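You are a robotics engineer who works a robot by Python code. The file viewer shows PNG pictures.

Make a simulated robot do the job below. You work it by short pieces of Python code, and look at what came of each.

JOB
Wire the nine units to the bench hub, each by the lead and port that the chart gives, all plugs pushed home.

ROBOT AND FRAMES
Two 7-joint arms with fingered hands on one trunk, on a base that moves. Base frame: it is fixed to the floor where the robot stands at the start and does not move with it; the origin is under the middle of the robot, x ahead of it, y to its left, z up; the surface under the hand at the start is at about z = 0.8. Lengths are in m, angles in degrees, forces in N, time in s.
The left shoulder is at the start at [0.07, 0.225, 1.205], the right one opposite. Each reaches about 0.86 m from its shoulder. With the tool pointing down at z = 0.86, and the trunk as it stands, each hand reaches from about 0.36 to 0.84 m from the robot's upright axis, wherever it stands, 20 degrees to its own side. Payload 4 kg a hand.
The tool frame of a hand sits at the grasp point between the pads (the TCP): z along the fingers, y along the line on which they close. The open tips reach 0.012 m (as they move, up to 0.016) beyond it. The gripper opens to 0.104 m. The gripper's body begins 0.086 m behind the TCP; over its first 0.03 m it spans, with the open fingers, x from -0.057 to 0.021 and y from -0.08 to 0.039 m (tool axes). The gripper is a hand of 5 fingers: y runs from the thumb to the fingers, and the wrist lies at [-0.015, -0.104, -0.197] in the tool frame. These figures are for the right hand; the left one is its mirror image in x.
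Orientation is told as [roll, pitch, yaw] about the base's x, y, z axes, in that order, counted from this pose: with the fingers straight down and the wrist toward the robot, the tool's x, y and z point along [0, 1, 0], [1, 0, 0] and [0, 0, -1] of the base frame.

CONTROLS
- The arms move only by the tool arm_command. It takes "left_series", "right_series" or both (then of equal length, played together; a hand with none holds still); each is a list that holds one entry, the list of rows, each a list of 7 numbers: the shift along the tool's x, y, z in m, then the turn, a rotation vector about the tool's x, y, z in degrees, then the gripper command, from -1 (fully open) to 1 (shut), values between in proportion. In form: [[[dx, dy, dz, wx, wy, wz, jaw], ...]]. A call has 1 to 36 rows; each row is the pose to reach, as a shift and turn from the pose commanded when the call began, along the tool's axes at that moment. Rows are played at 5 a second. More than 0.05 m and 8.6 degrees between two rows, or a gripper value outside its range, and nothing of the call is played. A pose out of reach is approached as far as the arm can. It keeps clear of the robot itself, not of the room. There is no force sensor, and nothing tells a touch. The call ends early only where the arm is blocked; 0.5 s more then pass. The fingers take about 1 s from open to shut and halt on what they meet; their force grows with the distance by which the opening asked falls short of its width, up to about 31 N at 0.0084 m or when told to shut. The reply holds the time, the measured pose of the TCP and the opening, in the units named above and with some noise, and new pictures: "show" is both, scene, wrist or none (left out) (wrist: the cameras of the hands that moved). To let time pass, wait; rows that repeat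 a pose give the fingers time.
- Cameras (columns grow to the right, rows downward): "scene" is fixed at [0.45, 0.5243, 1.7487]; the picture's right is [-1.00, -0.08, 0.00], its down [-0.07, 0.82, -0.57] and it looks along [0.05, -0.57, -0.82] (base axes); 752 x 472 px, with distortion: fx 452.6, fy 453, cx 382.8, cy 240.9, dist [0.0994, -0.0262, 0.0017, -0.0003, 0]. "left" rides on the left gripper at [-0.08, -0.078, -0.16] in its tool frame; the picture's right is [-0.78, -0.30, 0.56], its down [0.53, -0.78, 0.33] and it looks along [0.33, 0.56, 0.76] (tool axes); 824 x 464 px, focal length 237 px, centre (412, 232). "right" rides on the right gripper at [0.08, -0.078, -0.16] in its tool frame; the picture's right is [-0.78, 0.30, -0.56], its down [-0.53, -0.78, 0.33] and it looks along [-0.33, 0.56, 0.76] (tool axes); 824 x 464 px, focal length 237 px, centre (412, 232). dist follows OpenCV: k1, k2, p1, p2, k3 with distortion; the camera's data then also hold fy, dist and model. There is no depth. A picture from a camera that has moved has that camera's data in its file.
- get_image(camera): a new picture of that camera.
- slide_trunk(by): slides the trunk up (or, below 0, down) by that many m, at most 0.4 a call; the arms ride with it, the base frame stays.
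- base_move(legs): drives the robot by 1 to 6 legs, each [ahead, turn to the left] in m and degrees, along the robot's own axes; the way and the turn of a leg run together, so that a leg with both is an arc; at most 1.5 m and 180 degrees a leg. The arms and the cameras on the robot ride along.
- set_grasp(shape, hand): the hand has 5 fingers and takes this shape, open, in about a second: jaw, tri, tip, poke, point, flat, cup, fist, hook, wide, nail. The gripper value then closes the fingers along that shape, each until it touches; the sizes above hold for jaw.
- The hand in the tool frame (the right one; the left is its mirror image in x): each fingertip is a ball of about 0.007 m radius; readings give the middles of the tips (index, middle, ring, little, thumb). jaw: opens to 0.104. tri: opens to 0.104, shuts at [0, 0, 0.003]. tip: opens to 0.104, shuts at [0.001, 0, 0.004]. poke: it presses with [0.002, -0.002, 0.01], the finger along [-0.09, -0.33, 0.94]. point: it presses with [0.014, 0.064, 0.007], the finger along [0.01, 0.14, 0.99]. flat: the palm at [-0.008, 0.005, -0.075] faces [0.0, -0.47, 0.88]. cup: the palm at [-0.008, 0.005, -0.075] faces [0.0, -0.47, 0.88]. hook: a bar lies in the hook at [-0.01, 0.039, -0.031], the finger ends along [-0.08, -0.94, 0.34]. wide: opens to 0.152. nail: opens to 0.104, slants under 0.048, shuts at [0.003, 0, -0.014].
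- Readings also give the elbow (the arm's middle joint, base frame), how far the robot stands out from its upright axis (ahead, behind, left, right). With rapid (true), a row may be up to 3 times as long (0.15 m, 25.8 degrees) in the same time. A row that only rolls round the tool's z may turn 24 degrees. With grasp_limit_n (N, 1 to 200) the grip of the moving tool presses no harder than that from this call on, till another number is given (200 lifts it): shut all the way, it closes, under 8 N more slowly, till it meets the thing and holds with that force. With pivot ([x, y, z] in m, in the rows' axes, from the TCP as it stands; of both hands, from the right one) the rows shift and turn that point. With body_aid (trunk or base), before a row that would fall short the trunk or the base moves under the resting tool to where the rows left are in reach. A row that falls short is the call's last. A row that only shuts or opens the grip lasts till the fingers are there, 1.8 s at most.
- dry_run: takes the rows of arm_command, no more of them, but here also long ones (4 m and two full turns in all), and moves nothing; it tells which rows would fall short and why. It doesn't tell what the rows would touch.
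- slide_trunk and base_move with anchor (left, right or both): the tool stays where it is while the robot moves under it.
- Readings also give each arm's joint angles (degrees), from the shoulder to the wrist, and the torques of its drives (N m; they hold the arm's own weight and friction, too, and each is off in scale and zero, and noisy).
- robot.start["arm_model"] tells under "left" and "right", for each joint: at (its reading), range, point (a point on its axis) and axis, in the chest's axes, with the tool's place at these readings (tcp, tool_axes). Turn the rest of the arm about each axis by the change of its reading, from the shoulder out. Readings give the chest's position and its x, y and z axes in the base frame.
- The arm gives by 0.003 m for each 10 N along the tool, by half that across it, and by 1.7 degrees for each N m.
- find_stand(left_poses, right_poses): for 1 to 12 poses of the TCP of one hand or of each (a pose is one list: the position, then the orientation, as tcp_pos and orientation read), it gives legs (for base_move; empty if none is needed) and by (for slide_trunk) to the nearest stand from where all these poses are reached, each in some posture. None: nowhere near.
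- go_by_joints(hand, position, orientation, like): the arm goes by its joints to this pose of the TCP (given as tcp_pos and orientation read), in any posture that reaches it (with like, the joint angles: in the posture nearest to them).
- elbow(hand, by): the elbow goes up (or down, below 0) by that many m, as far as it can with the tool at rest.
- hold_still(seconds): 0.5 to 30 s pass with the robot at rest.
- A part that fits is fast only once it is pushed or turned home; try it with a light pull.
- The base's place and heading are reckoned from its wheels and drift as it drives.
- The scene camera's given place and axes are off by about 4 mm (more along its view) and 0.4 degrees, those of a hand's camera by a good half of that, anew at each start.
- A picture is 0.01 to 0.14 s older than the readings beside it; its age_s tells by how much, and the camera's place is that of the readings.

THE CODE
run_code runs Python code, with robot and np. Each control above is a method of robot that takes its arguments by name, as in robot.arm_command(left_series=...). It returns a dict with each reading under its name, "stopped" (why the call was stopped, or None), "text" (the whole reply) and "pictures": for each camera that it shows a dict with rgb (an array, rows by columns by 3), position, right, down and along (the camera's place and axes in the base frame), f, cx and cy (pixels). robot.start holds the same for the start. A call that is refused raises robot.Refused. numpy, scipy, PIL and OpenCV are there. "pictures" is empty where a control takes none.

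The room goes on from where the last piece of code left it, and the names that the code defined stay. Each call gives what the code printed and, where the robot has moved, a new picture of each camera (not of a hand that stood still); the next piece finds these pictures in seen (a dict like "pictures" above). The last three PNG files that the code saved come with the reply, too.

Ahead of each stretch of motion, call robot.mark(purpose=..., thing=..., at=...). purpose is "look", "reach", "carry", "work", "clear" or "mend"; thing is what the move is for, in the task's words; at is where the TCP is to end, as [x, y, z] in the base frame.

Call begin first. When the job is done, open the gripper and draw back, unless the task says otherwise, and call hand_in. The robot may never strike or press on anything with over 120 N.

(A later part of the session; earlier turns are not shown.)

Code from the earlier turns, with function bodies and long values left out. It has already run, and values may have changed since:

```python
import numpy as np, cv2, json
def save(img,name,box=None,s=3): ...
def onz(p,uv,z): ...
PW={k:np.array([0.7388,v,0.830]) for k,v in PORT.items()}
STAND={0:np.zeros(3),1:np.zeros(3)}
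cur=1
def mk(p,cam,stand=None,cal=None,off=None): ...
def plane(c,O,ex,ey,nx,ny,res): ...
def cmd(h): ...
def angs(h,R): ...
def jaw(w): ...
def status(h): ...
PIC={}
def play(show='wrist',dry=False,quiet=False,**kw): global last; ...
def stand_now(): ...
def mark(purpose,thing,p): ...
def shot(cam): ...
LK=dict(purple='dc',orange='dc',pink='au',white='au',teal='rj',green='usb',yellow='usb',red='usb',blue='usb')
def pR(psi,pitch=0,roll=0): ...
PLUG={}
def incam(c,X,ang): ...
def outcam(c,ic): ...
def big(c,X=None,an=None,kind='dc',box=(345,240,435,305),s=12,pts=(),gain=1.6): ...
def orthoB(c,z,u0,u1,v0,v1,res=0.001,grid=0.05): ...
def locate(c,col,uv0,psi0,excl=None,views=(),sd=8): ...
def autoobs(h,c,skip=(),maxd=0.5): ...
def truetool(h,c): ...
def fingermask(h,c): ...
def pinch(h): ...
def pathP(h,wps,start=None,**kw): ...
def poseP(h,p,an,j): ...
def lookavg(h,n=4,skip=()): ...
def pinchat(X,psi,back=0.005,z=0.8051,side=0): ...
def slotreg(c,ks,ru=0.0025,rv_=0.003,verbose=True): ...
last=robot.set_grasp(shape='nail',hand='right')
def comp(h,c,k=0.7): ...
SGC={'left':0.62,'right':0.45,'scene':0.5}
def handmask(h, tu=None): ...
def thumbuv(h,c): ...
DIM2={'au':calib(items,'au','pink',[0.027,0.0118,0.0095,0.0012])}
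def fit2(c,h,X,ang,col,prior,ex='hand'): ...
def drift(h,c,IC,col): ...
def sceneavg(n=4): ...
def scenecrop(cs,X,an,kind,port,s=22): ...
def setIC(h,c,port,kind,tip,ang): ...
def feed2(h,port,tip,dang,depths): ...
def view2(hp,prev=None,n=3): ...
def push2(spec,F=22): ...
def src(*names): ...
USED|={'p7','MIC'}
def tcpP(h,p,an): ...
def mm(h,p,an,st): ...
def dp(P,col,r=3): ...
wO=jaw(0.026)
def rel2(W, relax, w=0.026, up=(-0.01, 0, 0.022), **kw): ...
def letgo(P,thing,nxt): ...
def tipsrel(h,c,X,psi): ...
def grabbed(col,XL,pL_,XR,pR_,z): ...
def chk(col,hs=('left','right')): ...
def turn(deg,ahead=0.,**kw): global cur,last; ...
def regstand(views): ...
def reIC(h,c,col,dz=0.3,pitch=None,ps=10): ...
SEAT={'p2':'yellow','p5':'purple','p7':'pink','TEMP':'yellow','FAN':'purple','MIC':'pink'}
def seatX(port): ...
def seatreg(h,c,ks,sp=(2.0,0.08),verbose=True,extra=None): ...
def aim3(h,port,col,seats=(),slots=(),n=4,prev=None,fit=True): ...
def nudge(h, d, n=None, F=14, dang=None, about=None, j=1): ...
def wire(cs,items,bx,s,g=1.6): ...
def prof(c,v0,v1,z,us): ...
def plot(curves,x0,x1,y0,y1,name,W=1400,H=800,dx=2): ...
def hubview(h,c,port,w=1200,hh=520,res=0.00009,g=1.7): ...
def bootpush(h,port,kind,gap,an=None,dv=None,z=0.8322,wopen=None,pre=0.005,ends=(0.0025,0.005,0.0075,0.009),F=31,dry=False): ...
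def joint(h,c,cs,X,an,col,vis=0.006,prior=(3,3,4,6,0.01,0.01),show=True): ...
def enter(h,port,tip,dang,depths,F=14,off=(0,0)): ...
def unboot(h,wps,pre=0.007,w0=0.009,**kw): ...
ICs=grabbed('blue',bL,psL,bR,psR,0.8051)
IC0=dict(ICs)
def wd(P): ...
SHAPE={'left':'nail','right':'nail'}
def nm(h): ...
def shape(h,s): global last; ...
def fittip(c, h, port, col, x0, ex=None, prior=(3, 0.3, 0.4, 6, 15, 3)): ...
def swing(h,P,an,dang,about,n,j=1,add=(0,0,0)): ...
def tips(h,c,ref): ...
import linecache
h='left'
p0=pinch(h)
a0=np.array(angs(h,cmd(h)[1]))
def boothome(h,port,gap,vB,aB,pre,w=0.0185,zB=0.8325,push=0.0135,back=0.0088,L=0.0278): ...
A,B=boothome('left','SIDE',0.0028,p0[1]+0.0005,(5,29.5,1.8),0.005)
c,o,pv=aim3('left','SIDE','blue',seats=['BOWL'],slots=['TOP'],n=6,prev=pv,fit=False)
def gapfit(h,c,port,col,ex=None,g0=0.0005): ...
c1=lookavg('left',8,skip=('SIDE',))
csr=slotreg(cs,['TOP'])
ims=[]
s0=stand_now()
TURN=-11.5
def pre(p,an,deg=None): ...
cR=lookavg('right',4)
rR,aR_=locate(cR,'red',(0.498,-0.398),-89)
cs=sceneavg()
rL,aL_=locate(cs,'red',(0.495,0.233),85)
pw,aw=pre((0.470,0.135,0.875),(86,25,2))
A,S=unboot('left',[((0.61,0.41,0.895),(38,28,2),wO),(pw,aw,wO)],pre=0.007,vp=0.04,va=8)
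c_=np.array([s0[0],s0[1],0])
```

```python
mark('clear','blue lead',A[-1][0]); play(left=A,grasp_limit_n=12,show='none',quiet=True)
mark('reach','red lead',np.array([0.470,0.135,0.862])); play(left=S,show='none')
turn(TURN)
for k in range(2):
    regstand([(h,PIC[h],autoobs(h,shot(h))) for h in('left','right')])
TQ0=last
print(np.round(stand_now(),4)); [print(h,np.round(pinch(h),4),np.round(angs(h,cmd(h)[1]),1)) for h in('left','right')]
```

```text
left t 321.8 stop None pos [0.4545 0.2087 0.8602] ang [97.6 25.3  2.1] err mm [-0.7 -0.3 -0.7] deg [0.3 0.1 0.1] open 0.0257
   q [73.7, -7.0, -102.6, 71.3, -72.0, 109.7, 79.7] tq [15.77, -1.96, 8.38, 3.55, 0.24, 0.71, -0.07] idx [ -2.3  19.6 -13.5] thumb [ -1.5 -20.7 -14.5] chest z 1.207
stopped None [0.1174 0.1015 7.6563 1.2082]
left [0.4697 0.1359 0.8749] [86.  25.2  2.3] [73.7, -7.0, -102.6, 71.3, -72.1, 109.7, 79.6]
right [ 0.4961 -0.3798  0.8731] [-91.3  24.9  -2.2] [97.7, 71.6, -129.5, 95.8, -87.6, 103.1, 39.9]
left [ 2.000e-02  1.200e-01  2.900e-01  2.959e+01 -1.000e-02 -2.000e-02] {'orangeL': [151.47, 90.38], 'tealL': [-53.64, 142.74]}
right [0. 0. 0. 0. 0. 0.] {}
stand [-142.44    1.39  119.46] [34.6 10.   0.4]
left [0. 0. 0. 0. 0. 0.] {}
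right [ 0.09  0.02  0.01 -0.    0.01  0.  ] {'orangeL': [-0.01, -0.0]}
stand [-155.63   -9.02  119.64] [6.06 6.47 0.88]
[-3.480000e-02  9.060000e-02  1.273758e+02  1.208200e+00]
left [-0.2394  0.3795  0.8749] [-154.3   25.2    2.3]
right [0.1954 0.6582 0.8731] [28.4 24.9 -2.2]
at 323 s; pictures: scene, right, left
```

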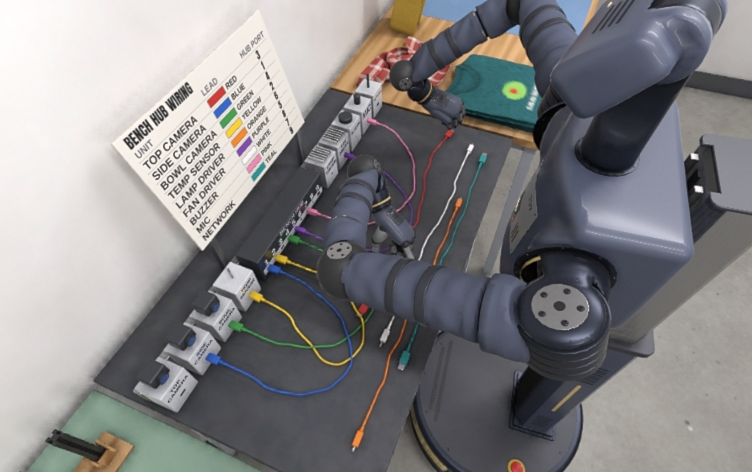

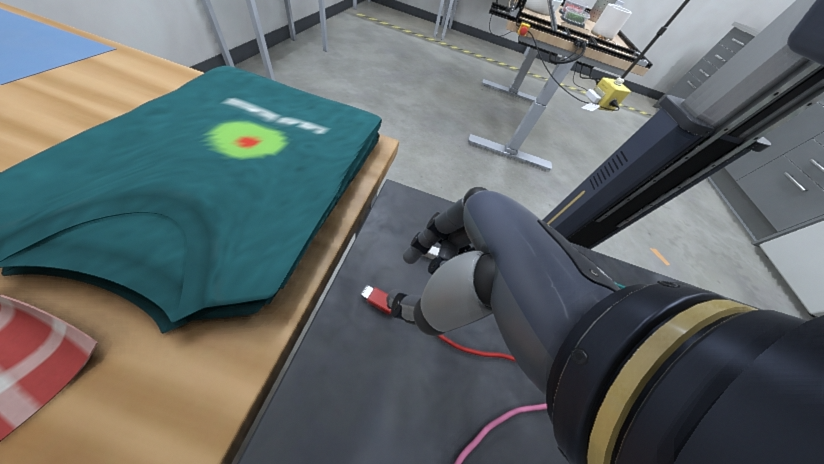

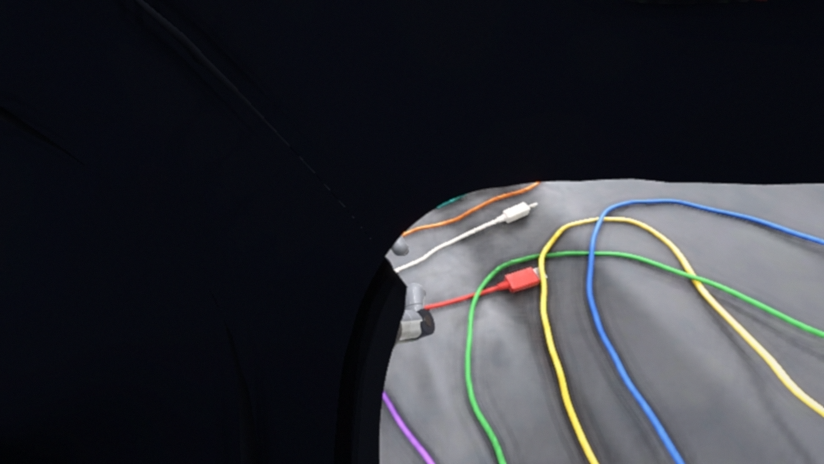

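```python
print(STAND); STAND[cur]=STAND[cur-1].copy()
print(np.round(stand_now(),4)); [print(h,np.round(pinch(h),4),np.round(angs(h,cmd(h)[1]),1)) for h in('left','right')]
def rawavg(h,n=4):
    ps=[robot.get_image(camera=h)['pictures'][h] for i in range(n)]; P=dict(ps[-1])
    for k in('position','right','down','along'): P[k]=np.mean([np.array(p[k]) for p in ps],0)
    M=np.array([P['right'],P['down'],P['along']]); U,_,Vt=np.linalg.svd(M); M=U@Vt; P['right'],P['down'],P['along']=M
    P['rgb']=np.round(np.mean([p['rgb'] for p in ps],0)).astype(np.uint8); PIC[h]=P; return mk(P,h)
cL=rawavg('left'); cR=rawavg('right')
print(PLUG['whiteL'])
xr,_=locate(cR,'red',rR,-100,excl=fingermask('right',cR)); xl,_=locate(cL,'red',rL,80); 
try: xw,_=locate(cL,'white',PLUG['whiteL']['X'],90)
except Exception as e: print(e)
save(np.hstack([orthoB(cL,0.804,0.38,0.62,0.05,0.35,res=0.0004),orthoB(cR,0.804,0.36,0.60,-0.52,-0.25,res=0.0004)]),'a.png',s=1)
print(robot.start['arm_model']['left'])
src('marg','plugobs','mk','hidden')
```

```text
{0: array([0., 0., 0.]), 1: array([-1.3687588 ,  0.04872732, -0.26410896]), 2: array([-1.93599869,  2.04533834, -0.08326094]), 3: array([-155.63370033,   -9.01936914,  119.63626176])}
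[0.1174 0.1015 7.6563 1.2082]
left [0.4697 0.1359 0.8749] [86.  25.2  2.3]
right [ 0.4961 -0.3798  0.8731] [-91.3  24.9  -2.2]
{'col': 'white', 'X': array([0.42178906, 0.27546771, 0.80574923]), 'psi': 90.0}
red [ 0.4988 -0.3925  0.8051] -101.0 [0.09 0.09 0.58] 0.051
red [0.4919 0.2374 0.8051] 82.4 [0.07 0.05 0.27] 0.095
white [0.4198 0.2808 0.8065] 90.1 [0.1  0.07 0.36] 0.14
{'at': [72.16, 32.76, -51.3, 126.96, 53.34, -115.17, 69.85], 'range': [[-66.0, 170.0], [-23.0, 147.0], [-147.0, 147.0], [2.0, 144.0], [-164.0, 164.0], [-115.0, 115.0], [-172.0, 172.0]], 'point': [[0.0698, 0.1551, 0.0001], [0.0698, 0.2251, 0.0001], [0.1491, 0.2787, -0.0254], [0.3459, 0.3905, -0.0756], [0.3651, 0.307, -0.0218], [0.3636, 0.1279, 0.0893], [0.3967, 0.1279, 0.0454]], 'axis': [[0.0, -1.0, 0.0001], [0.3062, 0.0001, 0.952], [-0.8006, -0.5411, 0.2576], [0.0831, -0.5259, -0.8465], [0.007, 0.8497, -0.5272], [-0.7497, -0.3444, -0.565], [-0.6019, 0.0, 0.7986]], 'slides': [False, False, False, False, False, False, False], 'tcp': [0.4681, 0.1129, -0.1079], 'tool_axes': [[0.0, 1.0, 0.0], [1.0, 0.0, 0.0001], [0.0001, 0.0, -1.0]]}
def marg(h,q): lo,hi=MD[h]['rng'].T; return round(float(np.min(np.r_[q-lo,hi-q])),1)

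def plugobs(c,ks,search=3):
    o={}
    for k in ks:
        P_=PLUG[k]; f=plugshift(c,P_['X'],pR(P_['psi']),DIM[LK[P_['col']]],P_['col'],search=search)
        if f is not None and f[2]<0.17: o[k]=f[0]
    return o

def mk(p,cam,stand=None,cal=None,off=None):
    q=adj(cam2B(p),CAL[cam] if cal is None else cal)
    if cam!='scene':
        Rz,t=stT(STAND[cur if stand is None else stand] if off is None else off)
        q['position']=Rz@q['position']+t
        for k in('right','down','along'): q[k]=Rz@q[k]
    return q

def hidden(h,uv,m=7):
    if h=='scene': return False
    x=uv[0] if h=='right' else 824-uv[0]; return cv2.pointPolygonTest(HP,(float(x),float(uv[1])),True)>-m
at 323 s; pictures: a.png
```

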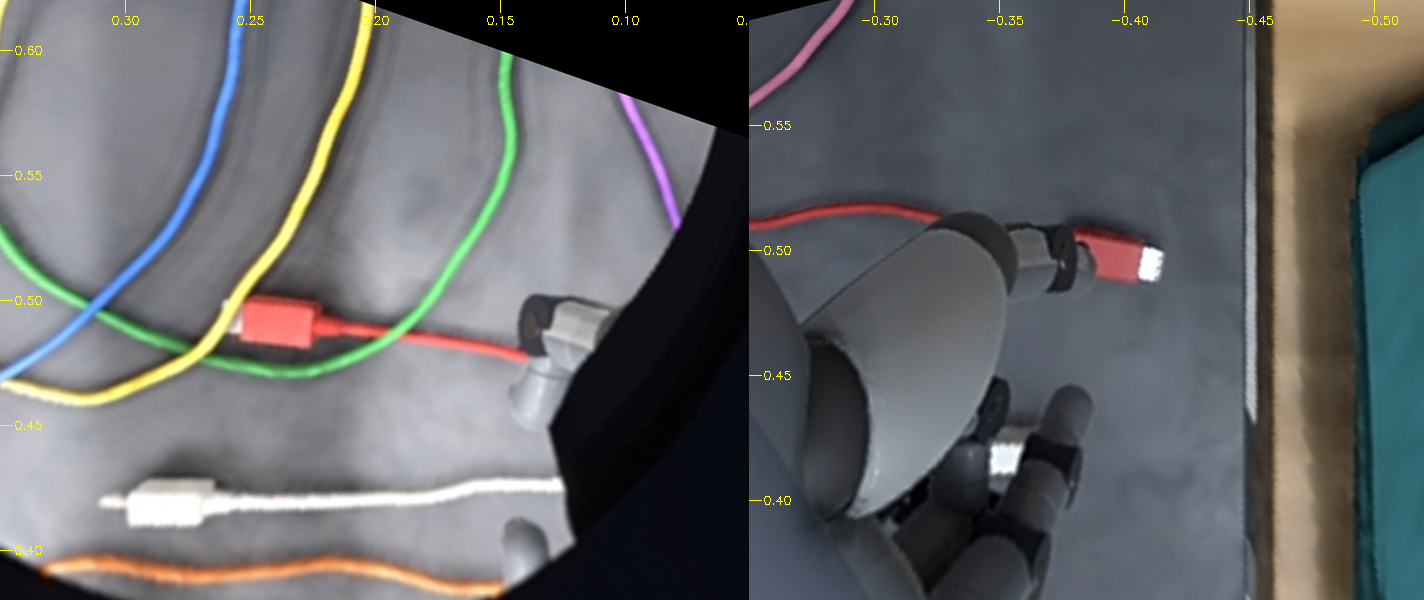

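```python
STAND[cur]=STAND[cur]+[1.4,0,0]
cR=rawavg('right'); rR,aR_=locate(cR,'red',rR,-100.5,excl=fingermask('right',cR)); psR=-100.5
print('true-cmd',np.round((truetool('right',cR)[0]-cmd('right')[0])*1e3,1))
GR=pinchat(rR,psR,0.0097,0.8062,-0.0005)+comp('right',cR); aGR=(psR,25,-1)
S=pathP('right',[(GR+[0,0,0.022],aGR,jaw(0.026)),(GR,aGR,jaw(0.024))],vp=0.018,va=5)
d=play(right=S,dry=True)
mark('reach','red lead',S[-1][0]); play(right=S)
cR=rawavg('right',6); rR2,aR2=locate(cR,'red',rR,psR,excl=fingermask('right',cR)); tipsrel('right',cR,rR2,aR2[0]); print('true-cmd',np.round((truetool('right',cR)[0]-cmd('right')[0])*1e3,1))
BOXT={'right':(350,222,440,312),'left':(384,222,474,312)}
save(np.hstack([big(cR,box=BOXT['right'],s=8),big(cR,rR2,aR2,'usb',box=BOXT['right'],s=8)]),'a.png',s=1)
```

```text
red [ 0.5002 -0.3925  0.8051] -101.0 [0.09 0.09 0.58] 0.051
true-cmd [-0.4 -3.   1.7]
6 rows: every row is in reach
right fingertips at the last pose, as now bent (base frame): [[0.339, -0.512, 0.807], [0.374, -0.498, 0.849], [0.386, -0.483, 0.849], [0.393, -0.472, 0.85], [0.375, -0.531, 0.807]]
right t 324.8 stop None pos [ 0.5043 -0.3759  0.8123] ang [-100.7   25.    -0.9] err mm [1.9 1.7 3.8] deg [-0.  -0.1 -0.2] open 0.0232
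   q [87.0, 65.9, -127.7, 84.1, -81.9, 93.8, 42.4] tq [8.79, 1.21, 5.61, 0.6, 0.25, 0.12, -0.18] idx [ 0.4 19.4  4.1] thumb [  2.4 -19.6   3.1] chest z 1.2018
red [ 0.4988 -0.3915  0.8051] -100.3 [0.05 0.04 0.26] 0.051
right index [-11.4 -19.1   4.2] thumb [-9.9 19.9  5.4] force [1.7 1.3 6.5]
true-cmd [-0.9 -0.7  4. ]
at 325 s; pictures: scene, right, a.png
```

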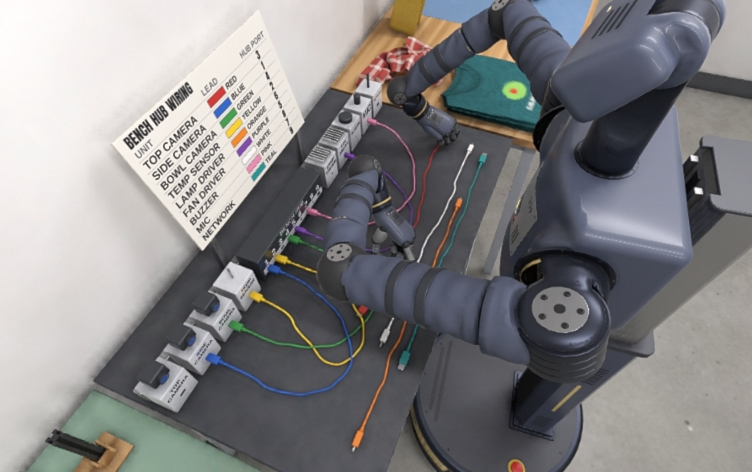

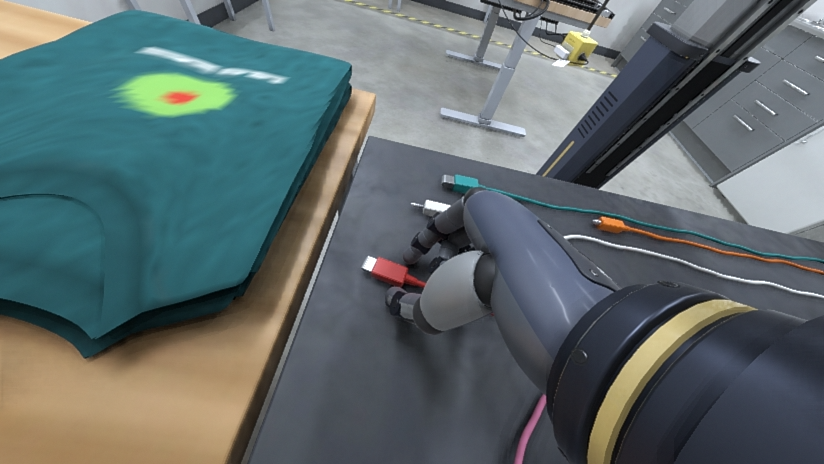

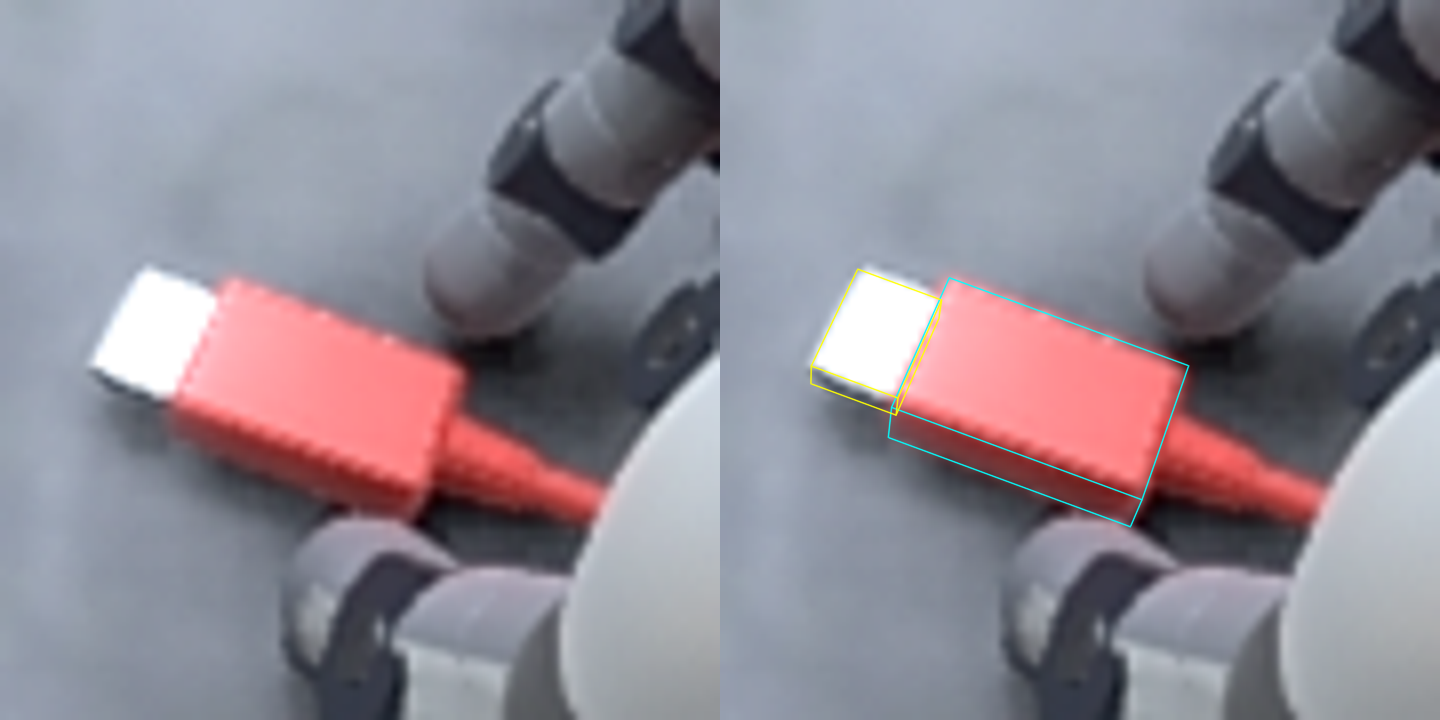

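```python
p0=pinch('right'); G2=p0+pR(psR)@np.array([-0.0005,-0.0003,0])+[0,0,-0.0022]; aG2=(psR,25,0.5)
play(right=[poseP('right',G2,aG2,jaw(0.020)),poseP('right',G2,aG2,1),poseP('right',G2,aG2,1)],grasp_limit_n=7,quiet=True); status('right')
cR=rawavg('right',6); rR3,aR3=locate(cR,'red',rR2,psR,excl=fingermask('right',cR)); tipsrel('right',cR,rR3,aR3[0]); print('true-cmd',np.round((truetool('right',cR)[0]-cmd('right')[0])*1e3,1))
exT=fingermask('right',cR)
print([np.round(v,4) for v in fit2(cR,'right',rR3,aR3,'red',[3,2,0.01,10,0.01,0.01],ex=exT)])
print([np.round(v,4) for v in fit2(cR,'right',rR3,aR3,'red',[3,2,3,10,10,8],ex=exT)])
save(np.hstack([big(cR,box=BOXT['right'],s=8,gain=1.2),big(cR,rR3,aR3,'usb',box=BOXT['right'],s=8,gain=1.2)]),'a.png',s=1)
```

```text
right t 325.9 stop None pos [ 0.5017 -0.3767  0.8112] ang [-100.7   25.     0.5] err mm [-0.4  0.4  4.9] deg [-0.  -0.  -0.2] open 0.0201
   q [87.2, 66.7, -127.6, 85.4, -82.8, 92.7, 43.4] tq [7.53, 0.38, 4.98, 0.42, 0.32, -0.09, -0.18] idx [ 1.2 12.2  3. ] thumb [  2.  -15.4   2. ] chest z 1.2017
red [ 0.5011 -0.391   0.8051] -100.4 [0.06 0.06 0.35] 0.046
right index [-11.3 -13.    2.5] thumb [-10.9  14.6   4. ] force [2.3 1.6 9. ]
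true-cmd [ 0.6 -0.5  3.6]
[array([ 0.501 , -0.391 ,  0.8051]), array([-1.006977e+02,  3.000000e-04,  2.000000e-04]), array([0.0383, 0.0333, 0.01  , 0.2405, 0.01  , 0.01  ]), np.float64(0.0506)]
[array([ 0.503 , -0.391 ,  0.8094]), array([-99.5799,   2.7462,   2.028 ]), array([0.0683, 0.292 , 0.6452, 0.3954, 0.9113, 0.6915]), np.float64(0.0477)]
at 326 s; pictures: scene, a.png
```

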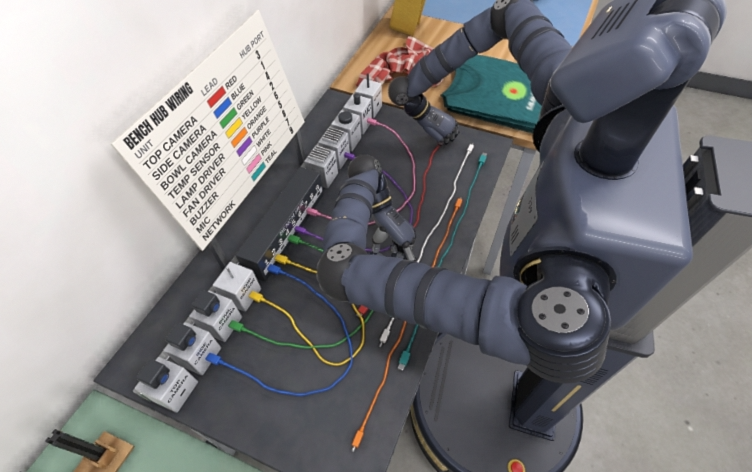

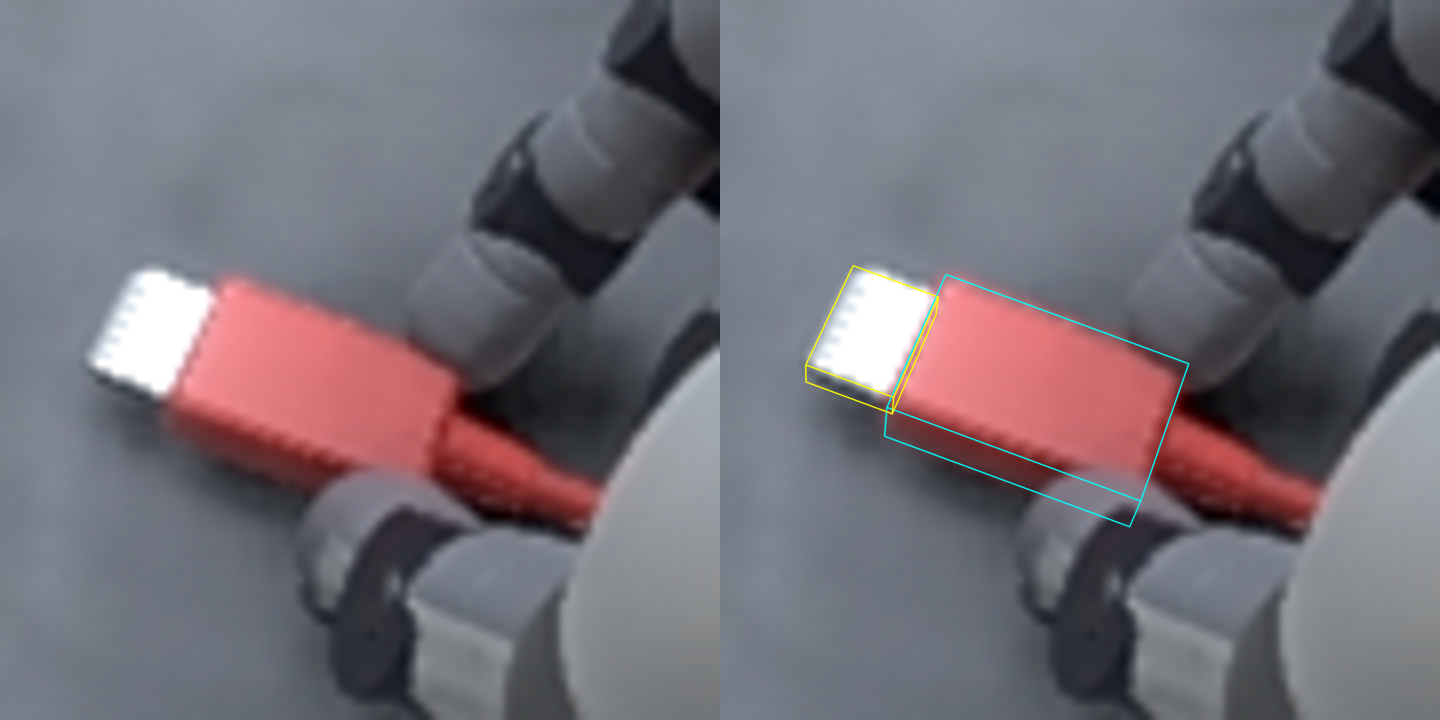

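```python
def exh(h,c):
    # mask of the fingers in either shape
    return fingermask(h,c) if SHAPE[h]=='tip' else handmask(h,thumbuv(h,c))
def drift2(h,c,IC,col,verbose=True):
    Xp,ap=outcam(c,IC); out=[]; ex=exh(h,c)
    for pr in([3,2,0.01,10,0.01,0.01],[3,2,0.3,10,10,0.01],[3,2,0.3,10,10,5]):
        X_,an_,sd,rms=fit2(c,h,Xp,ap,col,pr,ex=ex); out.append((X_,an_))
        if verbose: print('   shift',np.round(pR(ap[0]).T@(X_-Xp)*1e3,1),'turn',np.round(an_-ap,1),np.round(sd[3:],1),round(rms,3))
    return out
X_,an_,_,_=fit2(cR,'right',rR3,aR3,'red',[3,2,0.01,10,0.01,0.01],ex=exT); IC0['right']=ICs['right']=incam(cR,X_,an_); oRef=drift2('right',cR,ICs['right'],'red'); cRef=cR
PLUG['redR']['moved']=True
S=[poseP('right',G2+[0,0,dz],aG2,1) for dz in(0.003,0.007,0.013,0.020,0.024)]
mark('carry','red lead',S[-1][0]); play(right=S,grasp_limit_n=10,quiet=True); status('right')
cR=rawavg('right',6); o=drift2('right',cR,ICs['right'],'red'); Xp,ap=outcam(cR,ICs['right']); tipsrel('right',cR,Xp,ap[0]); print(np.round(Xp,4),np.round(ap,1))
save(np.hstack([big(cRef,box=BOXT['right'],s=8,gain=1.2),big(cR,Xp,ap,'usb',box=BOXT['right'],s=8,gain=1.2)]),'a.png',s=1)
```

```text
shift [0. 0. 0.] turn [0. 0. 0.] [0.2 0.  0. ] 0.051
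   shift [0.  0.3 0.7] turn [1.  2.6 0. ] [0.4 0.9 0. ] 0.049
   shift [-0.   0.4  0.9] turn [1.  2.5 0.7] [0.4 0.9 0.7] 0.049
right t 327.3 stop None pos [ 0.503  -0.3766  0.8324] ang [-100.6   24.7    0.3] err mm [0.8 0.5 2.1] deg [ 0.3  0.1 -0.1] open 0.02
   q [90.0, 68.9, -126.8, 88.0, -83.3, 96.2, 43.9] tq [10.07, 0.16, 7.45, 0.48, 0.21, 0.7, 0.01] idx [ 1.8 12.9  2.4] thumb [  1.3 -15.3   2.2] chest z 1.2029
   shift [-0.5  1.   0. ] turn [3.5 0.  0. ] [0.2 0.  0. ] 0.053
   shift [-0.4  1.1  0.1] turn [4.7 3.2 0. ] [0.4 0.9 0. ] 0.053
   shift [-0.4  1.1  0.1] turn [4.7 3.2 0.7] [0.4 0.9 0.9] 0.052
right index [-10.9 -13.6   3.4] thumb [-11.5  14.6   3.6] force [ 0.2  0.2 -0. ]
[ 0.5001 -0.3897  0.8268] [-100.7   -0.3   -0.2]
at 327 s; pictures: scene, right, a.png
```

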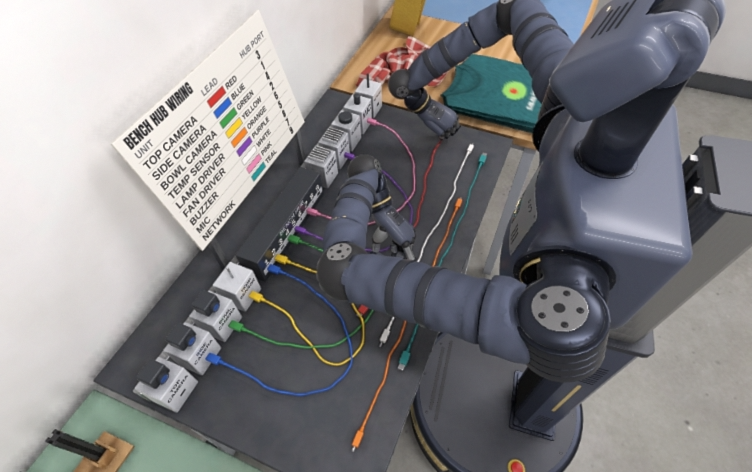

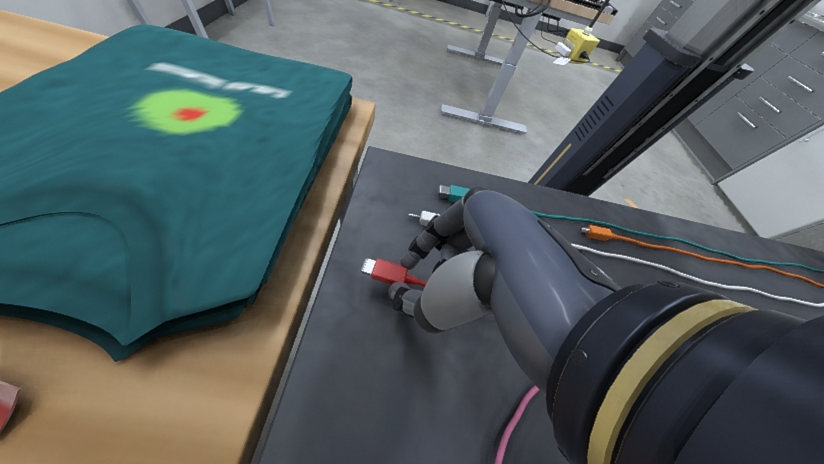

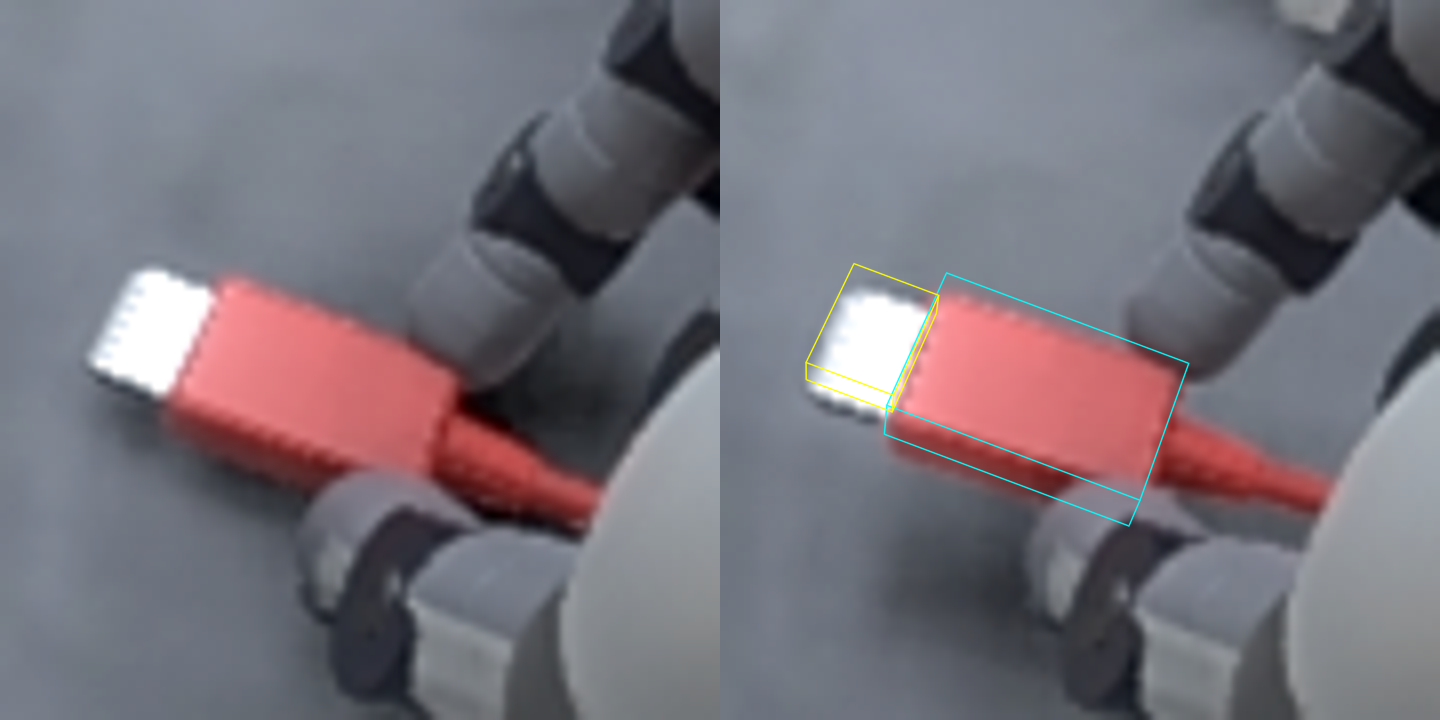

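```python
cs=sceneavg(3)
def ray(c,uv): X=onz(c,np.array(uv,float),0.5); d=X-c['position']; return c['position'],d/np.linalg.norm(d)
def tri(a,b):
    A=np.zeros((3,3)); B=np.zeros(3)
    for p,d in(a,b): M=np.eye(3)-np.outer(d,d); A+=M; B+=M@p
    return np.linalg.solve(A,B)
def reddot(c,box):
    im=c['rgb'][box[1]:box[3],box[0]:box[2]].astype(float); w=np.clip(im[...,0]-im[...,1]-10,0,None); y,x=np.mgrid[box[1]:box[3],box[0]:box[2]]; return ((w*x).sum()/w.sum()+.5,(w*y).sum()/w.sum()+.5)
a=reddot(cs,(500,78,530,102)); b=reddot(cR,(150,95,230,135)); print(a,b,np.round(tri(ray(cs,a),ray(cR,b)),3))
print('wood corner',np.round(tri(ray(cs,(536,139)),ray(cR,(375,101))),3))
save(cs['rgb'],'s.png',box=(380,30,600,200),s=5)
```

```text
Traceback (most recent call last):
  File "code3", line 21, in onz
    d=ray(p,uv); return p['position']+d*(z-p['position'][2])/d[2]
  File "code243", line 2, in ray
    def ray(c,uv): X=onz(c,np.array(uv,float),0.5); d=X-c['position']; return c['position'],d/np.linalg.norm(d)
                     ~~~^^^^^^^^^^^^^^^^^^^^^^^^^^
  File "code3", line 21, in onz
    d=ray(p,uv); return p['position']+d*(z-p['position'][2])/d[2]
  File "code243", line 2, in ray
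    def ray(c,uv): X=onz(c,np.array(uv,float),0.5); d=X-c['position']; return c['position'],d/np.linalg.norm(d)
                     ~~~^^^^^^^^^^^^^^^^^^^^^^^^^^
RecursionError: maximum recursion depth exceeded
at 327 s; pictures: none, as the robot has not moved
```

```python
import re,ast
def defs(name):
    out=[]
    for i in range(1,400):
        L=''.join(linecache.getlines('code%d'%i))
        if not L: continue
        try: T=ast.parse(L)
        except Exception: continue
        for n in T.body:
            if isinstance(n,ast.FunctionDef) and n.name==name: out.append((i,ast.get_source_segment(L,n)))
    return out
for nme in('ray','tri','pre','exh','gapfit','reddot','rawavg','boothome','drift2'):
    D=defs(nme); print(nme,[i for i,_ in D])
    if nme in('ray','tri'):
        D=[d_ for d_ in D if d_[0]<243]
        if D: print(D[-1][1]); exec(D[-1][1],globals())
```

```text
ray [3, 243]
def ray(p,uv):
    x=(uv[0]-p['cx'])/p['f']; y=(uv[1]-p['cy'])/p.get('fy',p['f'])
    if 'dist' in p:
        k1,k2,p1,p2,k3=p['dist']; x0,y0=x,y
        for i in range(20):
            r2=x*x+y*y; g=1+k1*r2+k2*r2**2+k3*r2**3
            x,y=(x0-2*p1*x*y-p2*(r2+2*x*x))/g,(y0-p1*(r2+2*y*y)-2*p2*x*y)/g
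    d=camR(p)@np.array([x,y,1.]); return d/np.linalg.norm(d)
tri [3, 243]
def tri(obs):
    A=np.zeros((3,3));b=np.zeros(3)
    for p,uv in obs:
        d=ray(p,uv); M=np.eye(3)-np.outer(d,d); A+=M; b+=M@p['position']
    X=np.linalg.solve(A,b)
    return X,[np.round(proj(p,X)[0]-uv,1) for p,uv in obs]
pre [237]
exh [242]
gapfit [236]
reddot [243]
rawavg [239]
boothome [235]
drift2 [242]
at 327 s; pictures: none, as the robot has not moved
```

```python
a=reddot(cs,(500,78,530,102)); b=reddot(cR,(150,95,230,135)); print(tri([(cs,np.array(a)),(cR,np.array(b))]))
print('wood corner',tri([(cs,np.array((536,139.))),(cR,np.array((375,101.)))]))
save(cs['rgb'],'s.png',box=(380,30,600,200),s=5)
p0=pinch('right')
S=pathP('right',[((0.500,-0.388,0.868),(-98,27,0.5),1),((0.492,-0.425,0.895),(-95,30,0.5),1),((0.487,-0.472,0.903),(-94,32,0.5),1)],vp=0.016,va=5)
d=play(right=S,dry=True)
```

```text
(array([ 0.37028962, -0.62348258,  0.82929898]), [array([-0.2,  0.5]), array([-1.5, -1.3])])
wood corner (array([ 0.25695571, -0.45140019,  0.8221882 ]), [array([ 0.4, -0.5]), array([0.7, 1.3])])
10 rows: every row is in reach
right fingertips at the last pose, as now bent (base frame): [[0.301, -0.598, 0.904], [0.33, -0.568, 0.95], [0.339, -0.552, 0.947], [0.345, -0.54, 0.946], [0.327, -0.609, 0.905]]
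at 327 s; pictures: scene, s.png
```

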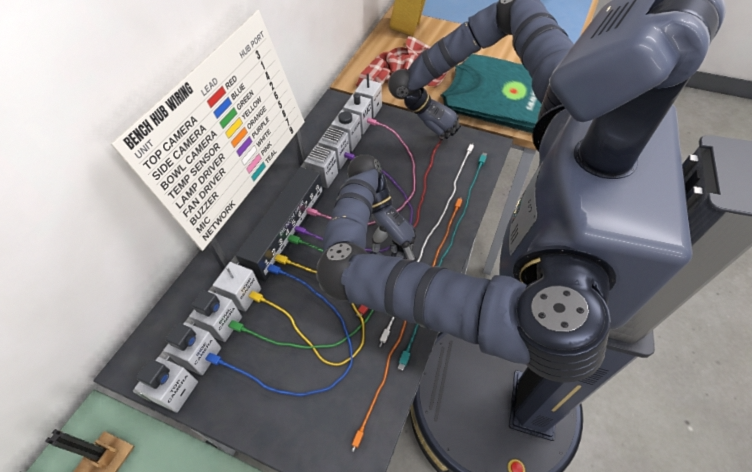

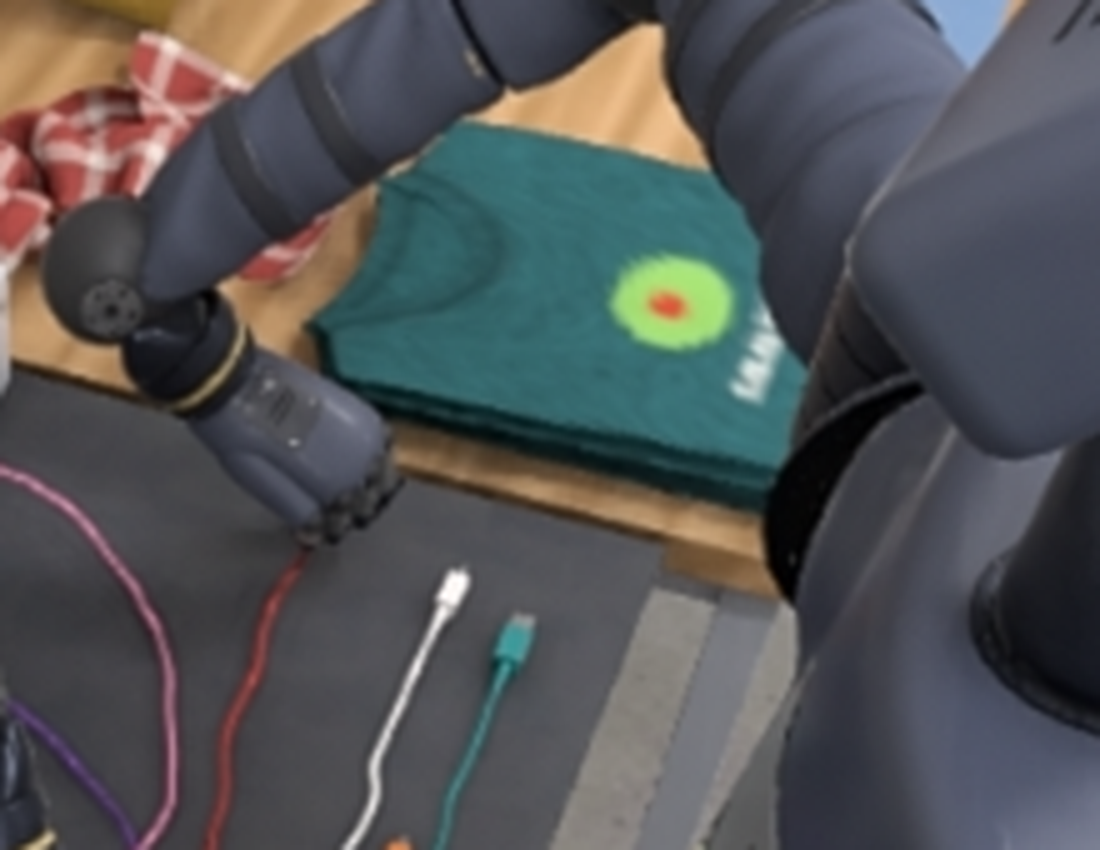

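```python
S=pathP('right',[((0.499,-0.392,0.862),(-99,27,0.5),1),((0.492,-0.430,0.882),(-97,29,0.5),1),((0.488,-0.474,0.888),(-96,30,0.5),1)],vp=0.016,va=5)
mark('work','red lead',S[-1][0]); play(right=S,grasp_limit_n=10,quiet=True); status('right')
cR=rawavg('right',6); o=drift2('right',cR,ICs['right'],'red'); Xp,ap=outcam(cR,ICs['right']); tipsrel('right',cR,Xp,ap[0])
cL=rawavg('left',3)
save(np.hstack([big(cR,Xp,ap,'usb',box=BOXT['right'],s=7,gain=1.2)[:600],orthoB(cL,0.804,0.38,0.62,0.03,0.35,res=0.0004)[:600]]),'a.png',s=1)
```

```text
right t 329.8 stop None pos [ 0.4871 -0.4698  0.8917] ang [-96.   30.1   0.7] err mm [-1.2  0.7  1.7] deg [-0.1 -0.2  0. ] open 0.0155
   q [97.7, 80.4, -125.5, 88.7, -97.5, 106.9, 32.5] tq [7.44, -2.68, 8.19, 0.05, -0.4, 0.65, -0.03] idx [ 1.8 12.9  2.4] thumb [  2.  -14.8   3.1] chest z 1.2029
   shift [0.1 0.4 0. ] turn [-0.4 -0.   0. ] [0.2 0.  0. ] 0.077
   shift [0.  0.6 0.4] turn [-0.5 -0.2  0. ] [0.4 1.  0. ] 0.078
   shift [0.  0.6 0.4] turn [-0.5 -0.3  1. ] [0.4 1.  1.1] 0.078
right index [-11.2 -13.6   2.3] thumb [-10.8  14.1   2.1] force [-1.1  1.7  0.2]
at 330 s; pictures: scene, right, a.png
```

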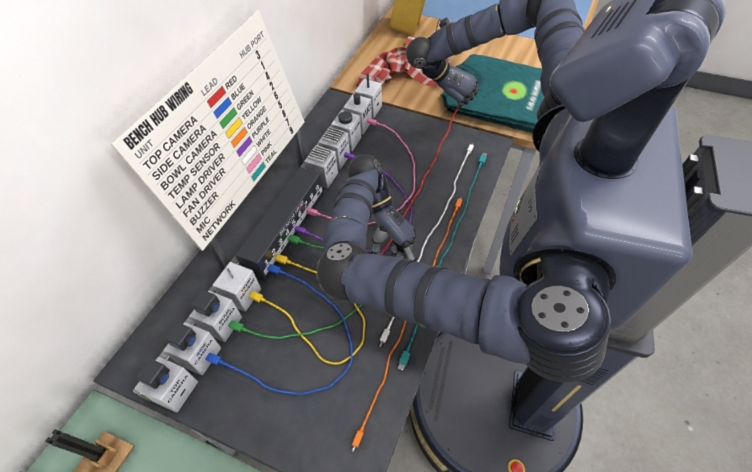

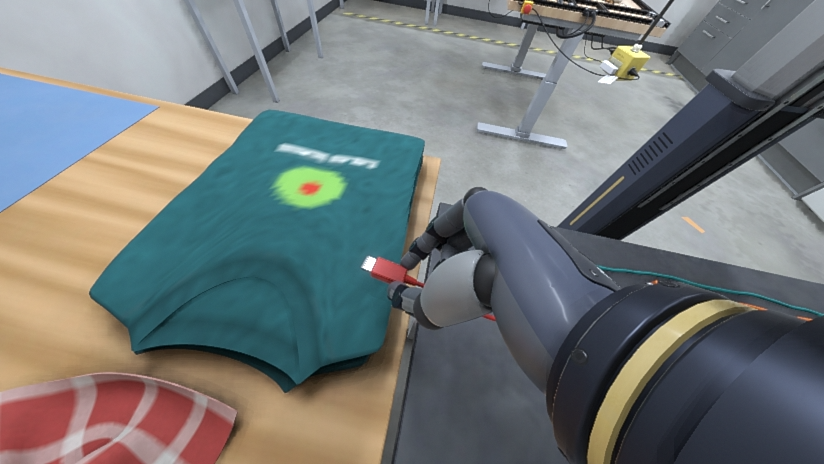

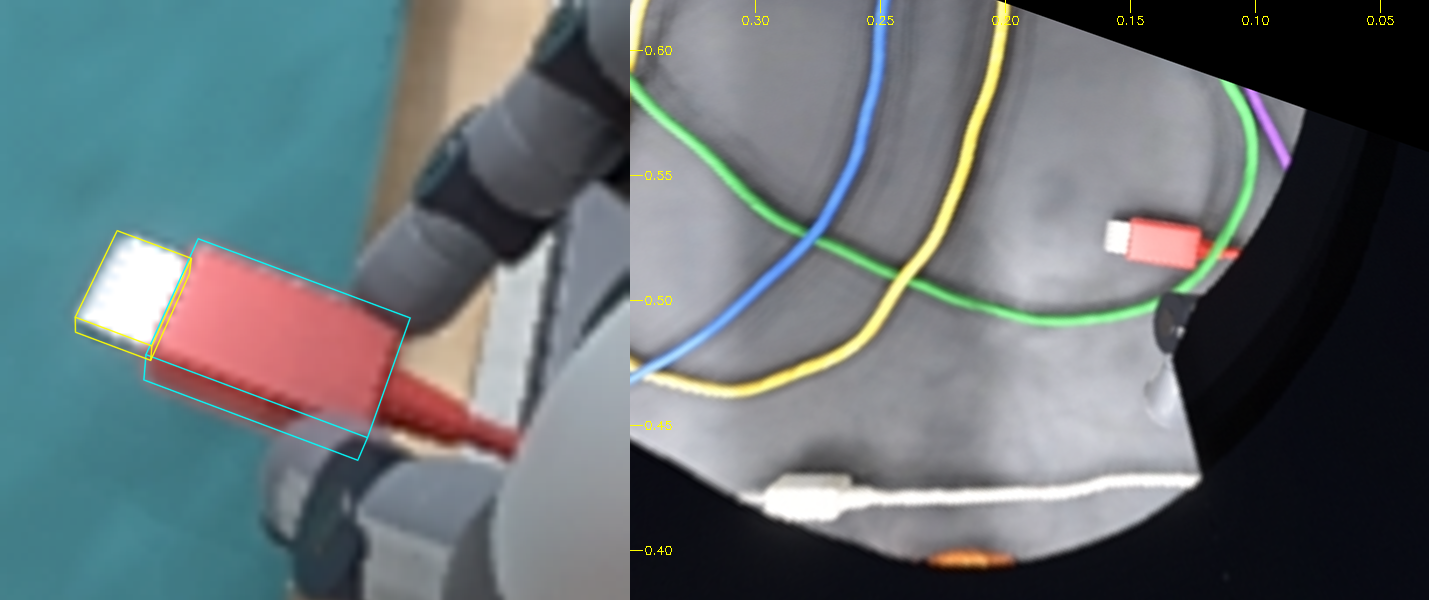

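```python
status('left'); print(last['left_elbow'] if 'left_elbow' in last else [k for k in last if 'elb' in k])
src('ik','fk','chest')
save(cL['rgb'],'w.png',s=1.5)
cs=sceneavg(4); save(orthoB(cs,0.804,0.30,0.78,-0.50,0.64,res=0.0008),'o.png',s=1)
```

```text
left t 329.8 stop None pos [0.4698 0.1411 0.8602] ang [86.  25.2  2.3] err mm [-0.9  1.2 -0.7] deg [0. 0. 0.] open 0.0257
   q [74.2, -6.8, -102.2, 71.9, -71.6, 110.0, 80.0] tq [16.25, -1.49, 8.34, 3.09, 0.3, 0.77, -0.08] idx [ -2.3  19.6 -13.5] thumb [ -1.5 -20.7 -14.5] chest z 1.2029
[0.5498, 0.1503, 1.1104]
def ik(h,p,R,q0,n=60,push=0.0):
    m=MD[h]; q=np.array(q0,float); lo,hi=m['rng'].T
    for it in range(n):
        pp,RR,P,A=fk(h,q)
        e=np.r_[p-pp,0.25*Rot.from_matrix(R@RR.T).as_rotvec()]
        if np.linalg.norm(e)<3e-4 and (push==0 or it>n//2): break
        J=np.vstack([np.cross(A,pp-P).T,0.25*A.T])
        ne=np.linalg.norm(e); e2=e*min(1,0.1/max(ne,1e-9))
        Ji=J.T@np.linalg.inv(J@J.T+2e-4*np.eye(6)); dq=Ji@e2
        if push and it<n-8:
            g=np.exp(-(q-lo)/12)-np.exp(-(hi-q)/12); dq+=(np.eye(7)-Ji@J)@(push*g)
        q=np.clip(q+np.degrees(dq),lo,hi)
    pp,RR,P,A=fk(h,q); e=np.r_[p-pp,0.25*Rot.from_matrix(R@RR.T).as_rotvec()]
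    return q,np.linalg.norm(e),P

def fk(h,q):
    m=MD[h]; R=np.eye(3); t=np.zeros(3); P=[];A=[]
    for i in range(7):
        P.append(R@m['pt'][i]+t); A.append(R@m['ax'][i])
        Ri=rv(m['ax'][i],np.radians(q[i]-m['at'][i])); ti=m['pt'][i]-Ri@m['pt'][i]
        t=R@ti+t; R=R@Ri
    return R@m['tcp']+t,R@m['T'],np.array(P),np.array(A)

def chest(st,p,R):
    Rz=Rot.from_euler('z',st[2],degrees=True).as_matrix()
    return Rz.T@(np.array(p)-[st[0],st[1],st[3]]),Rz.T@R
at 330 s; pictures: w.png, o.png
```

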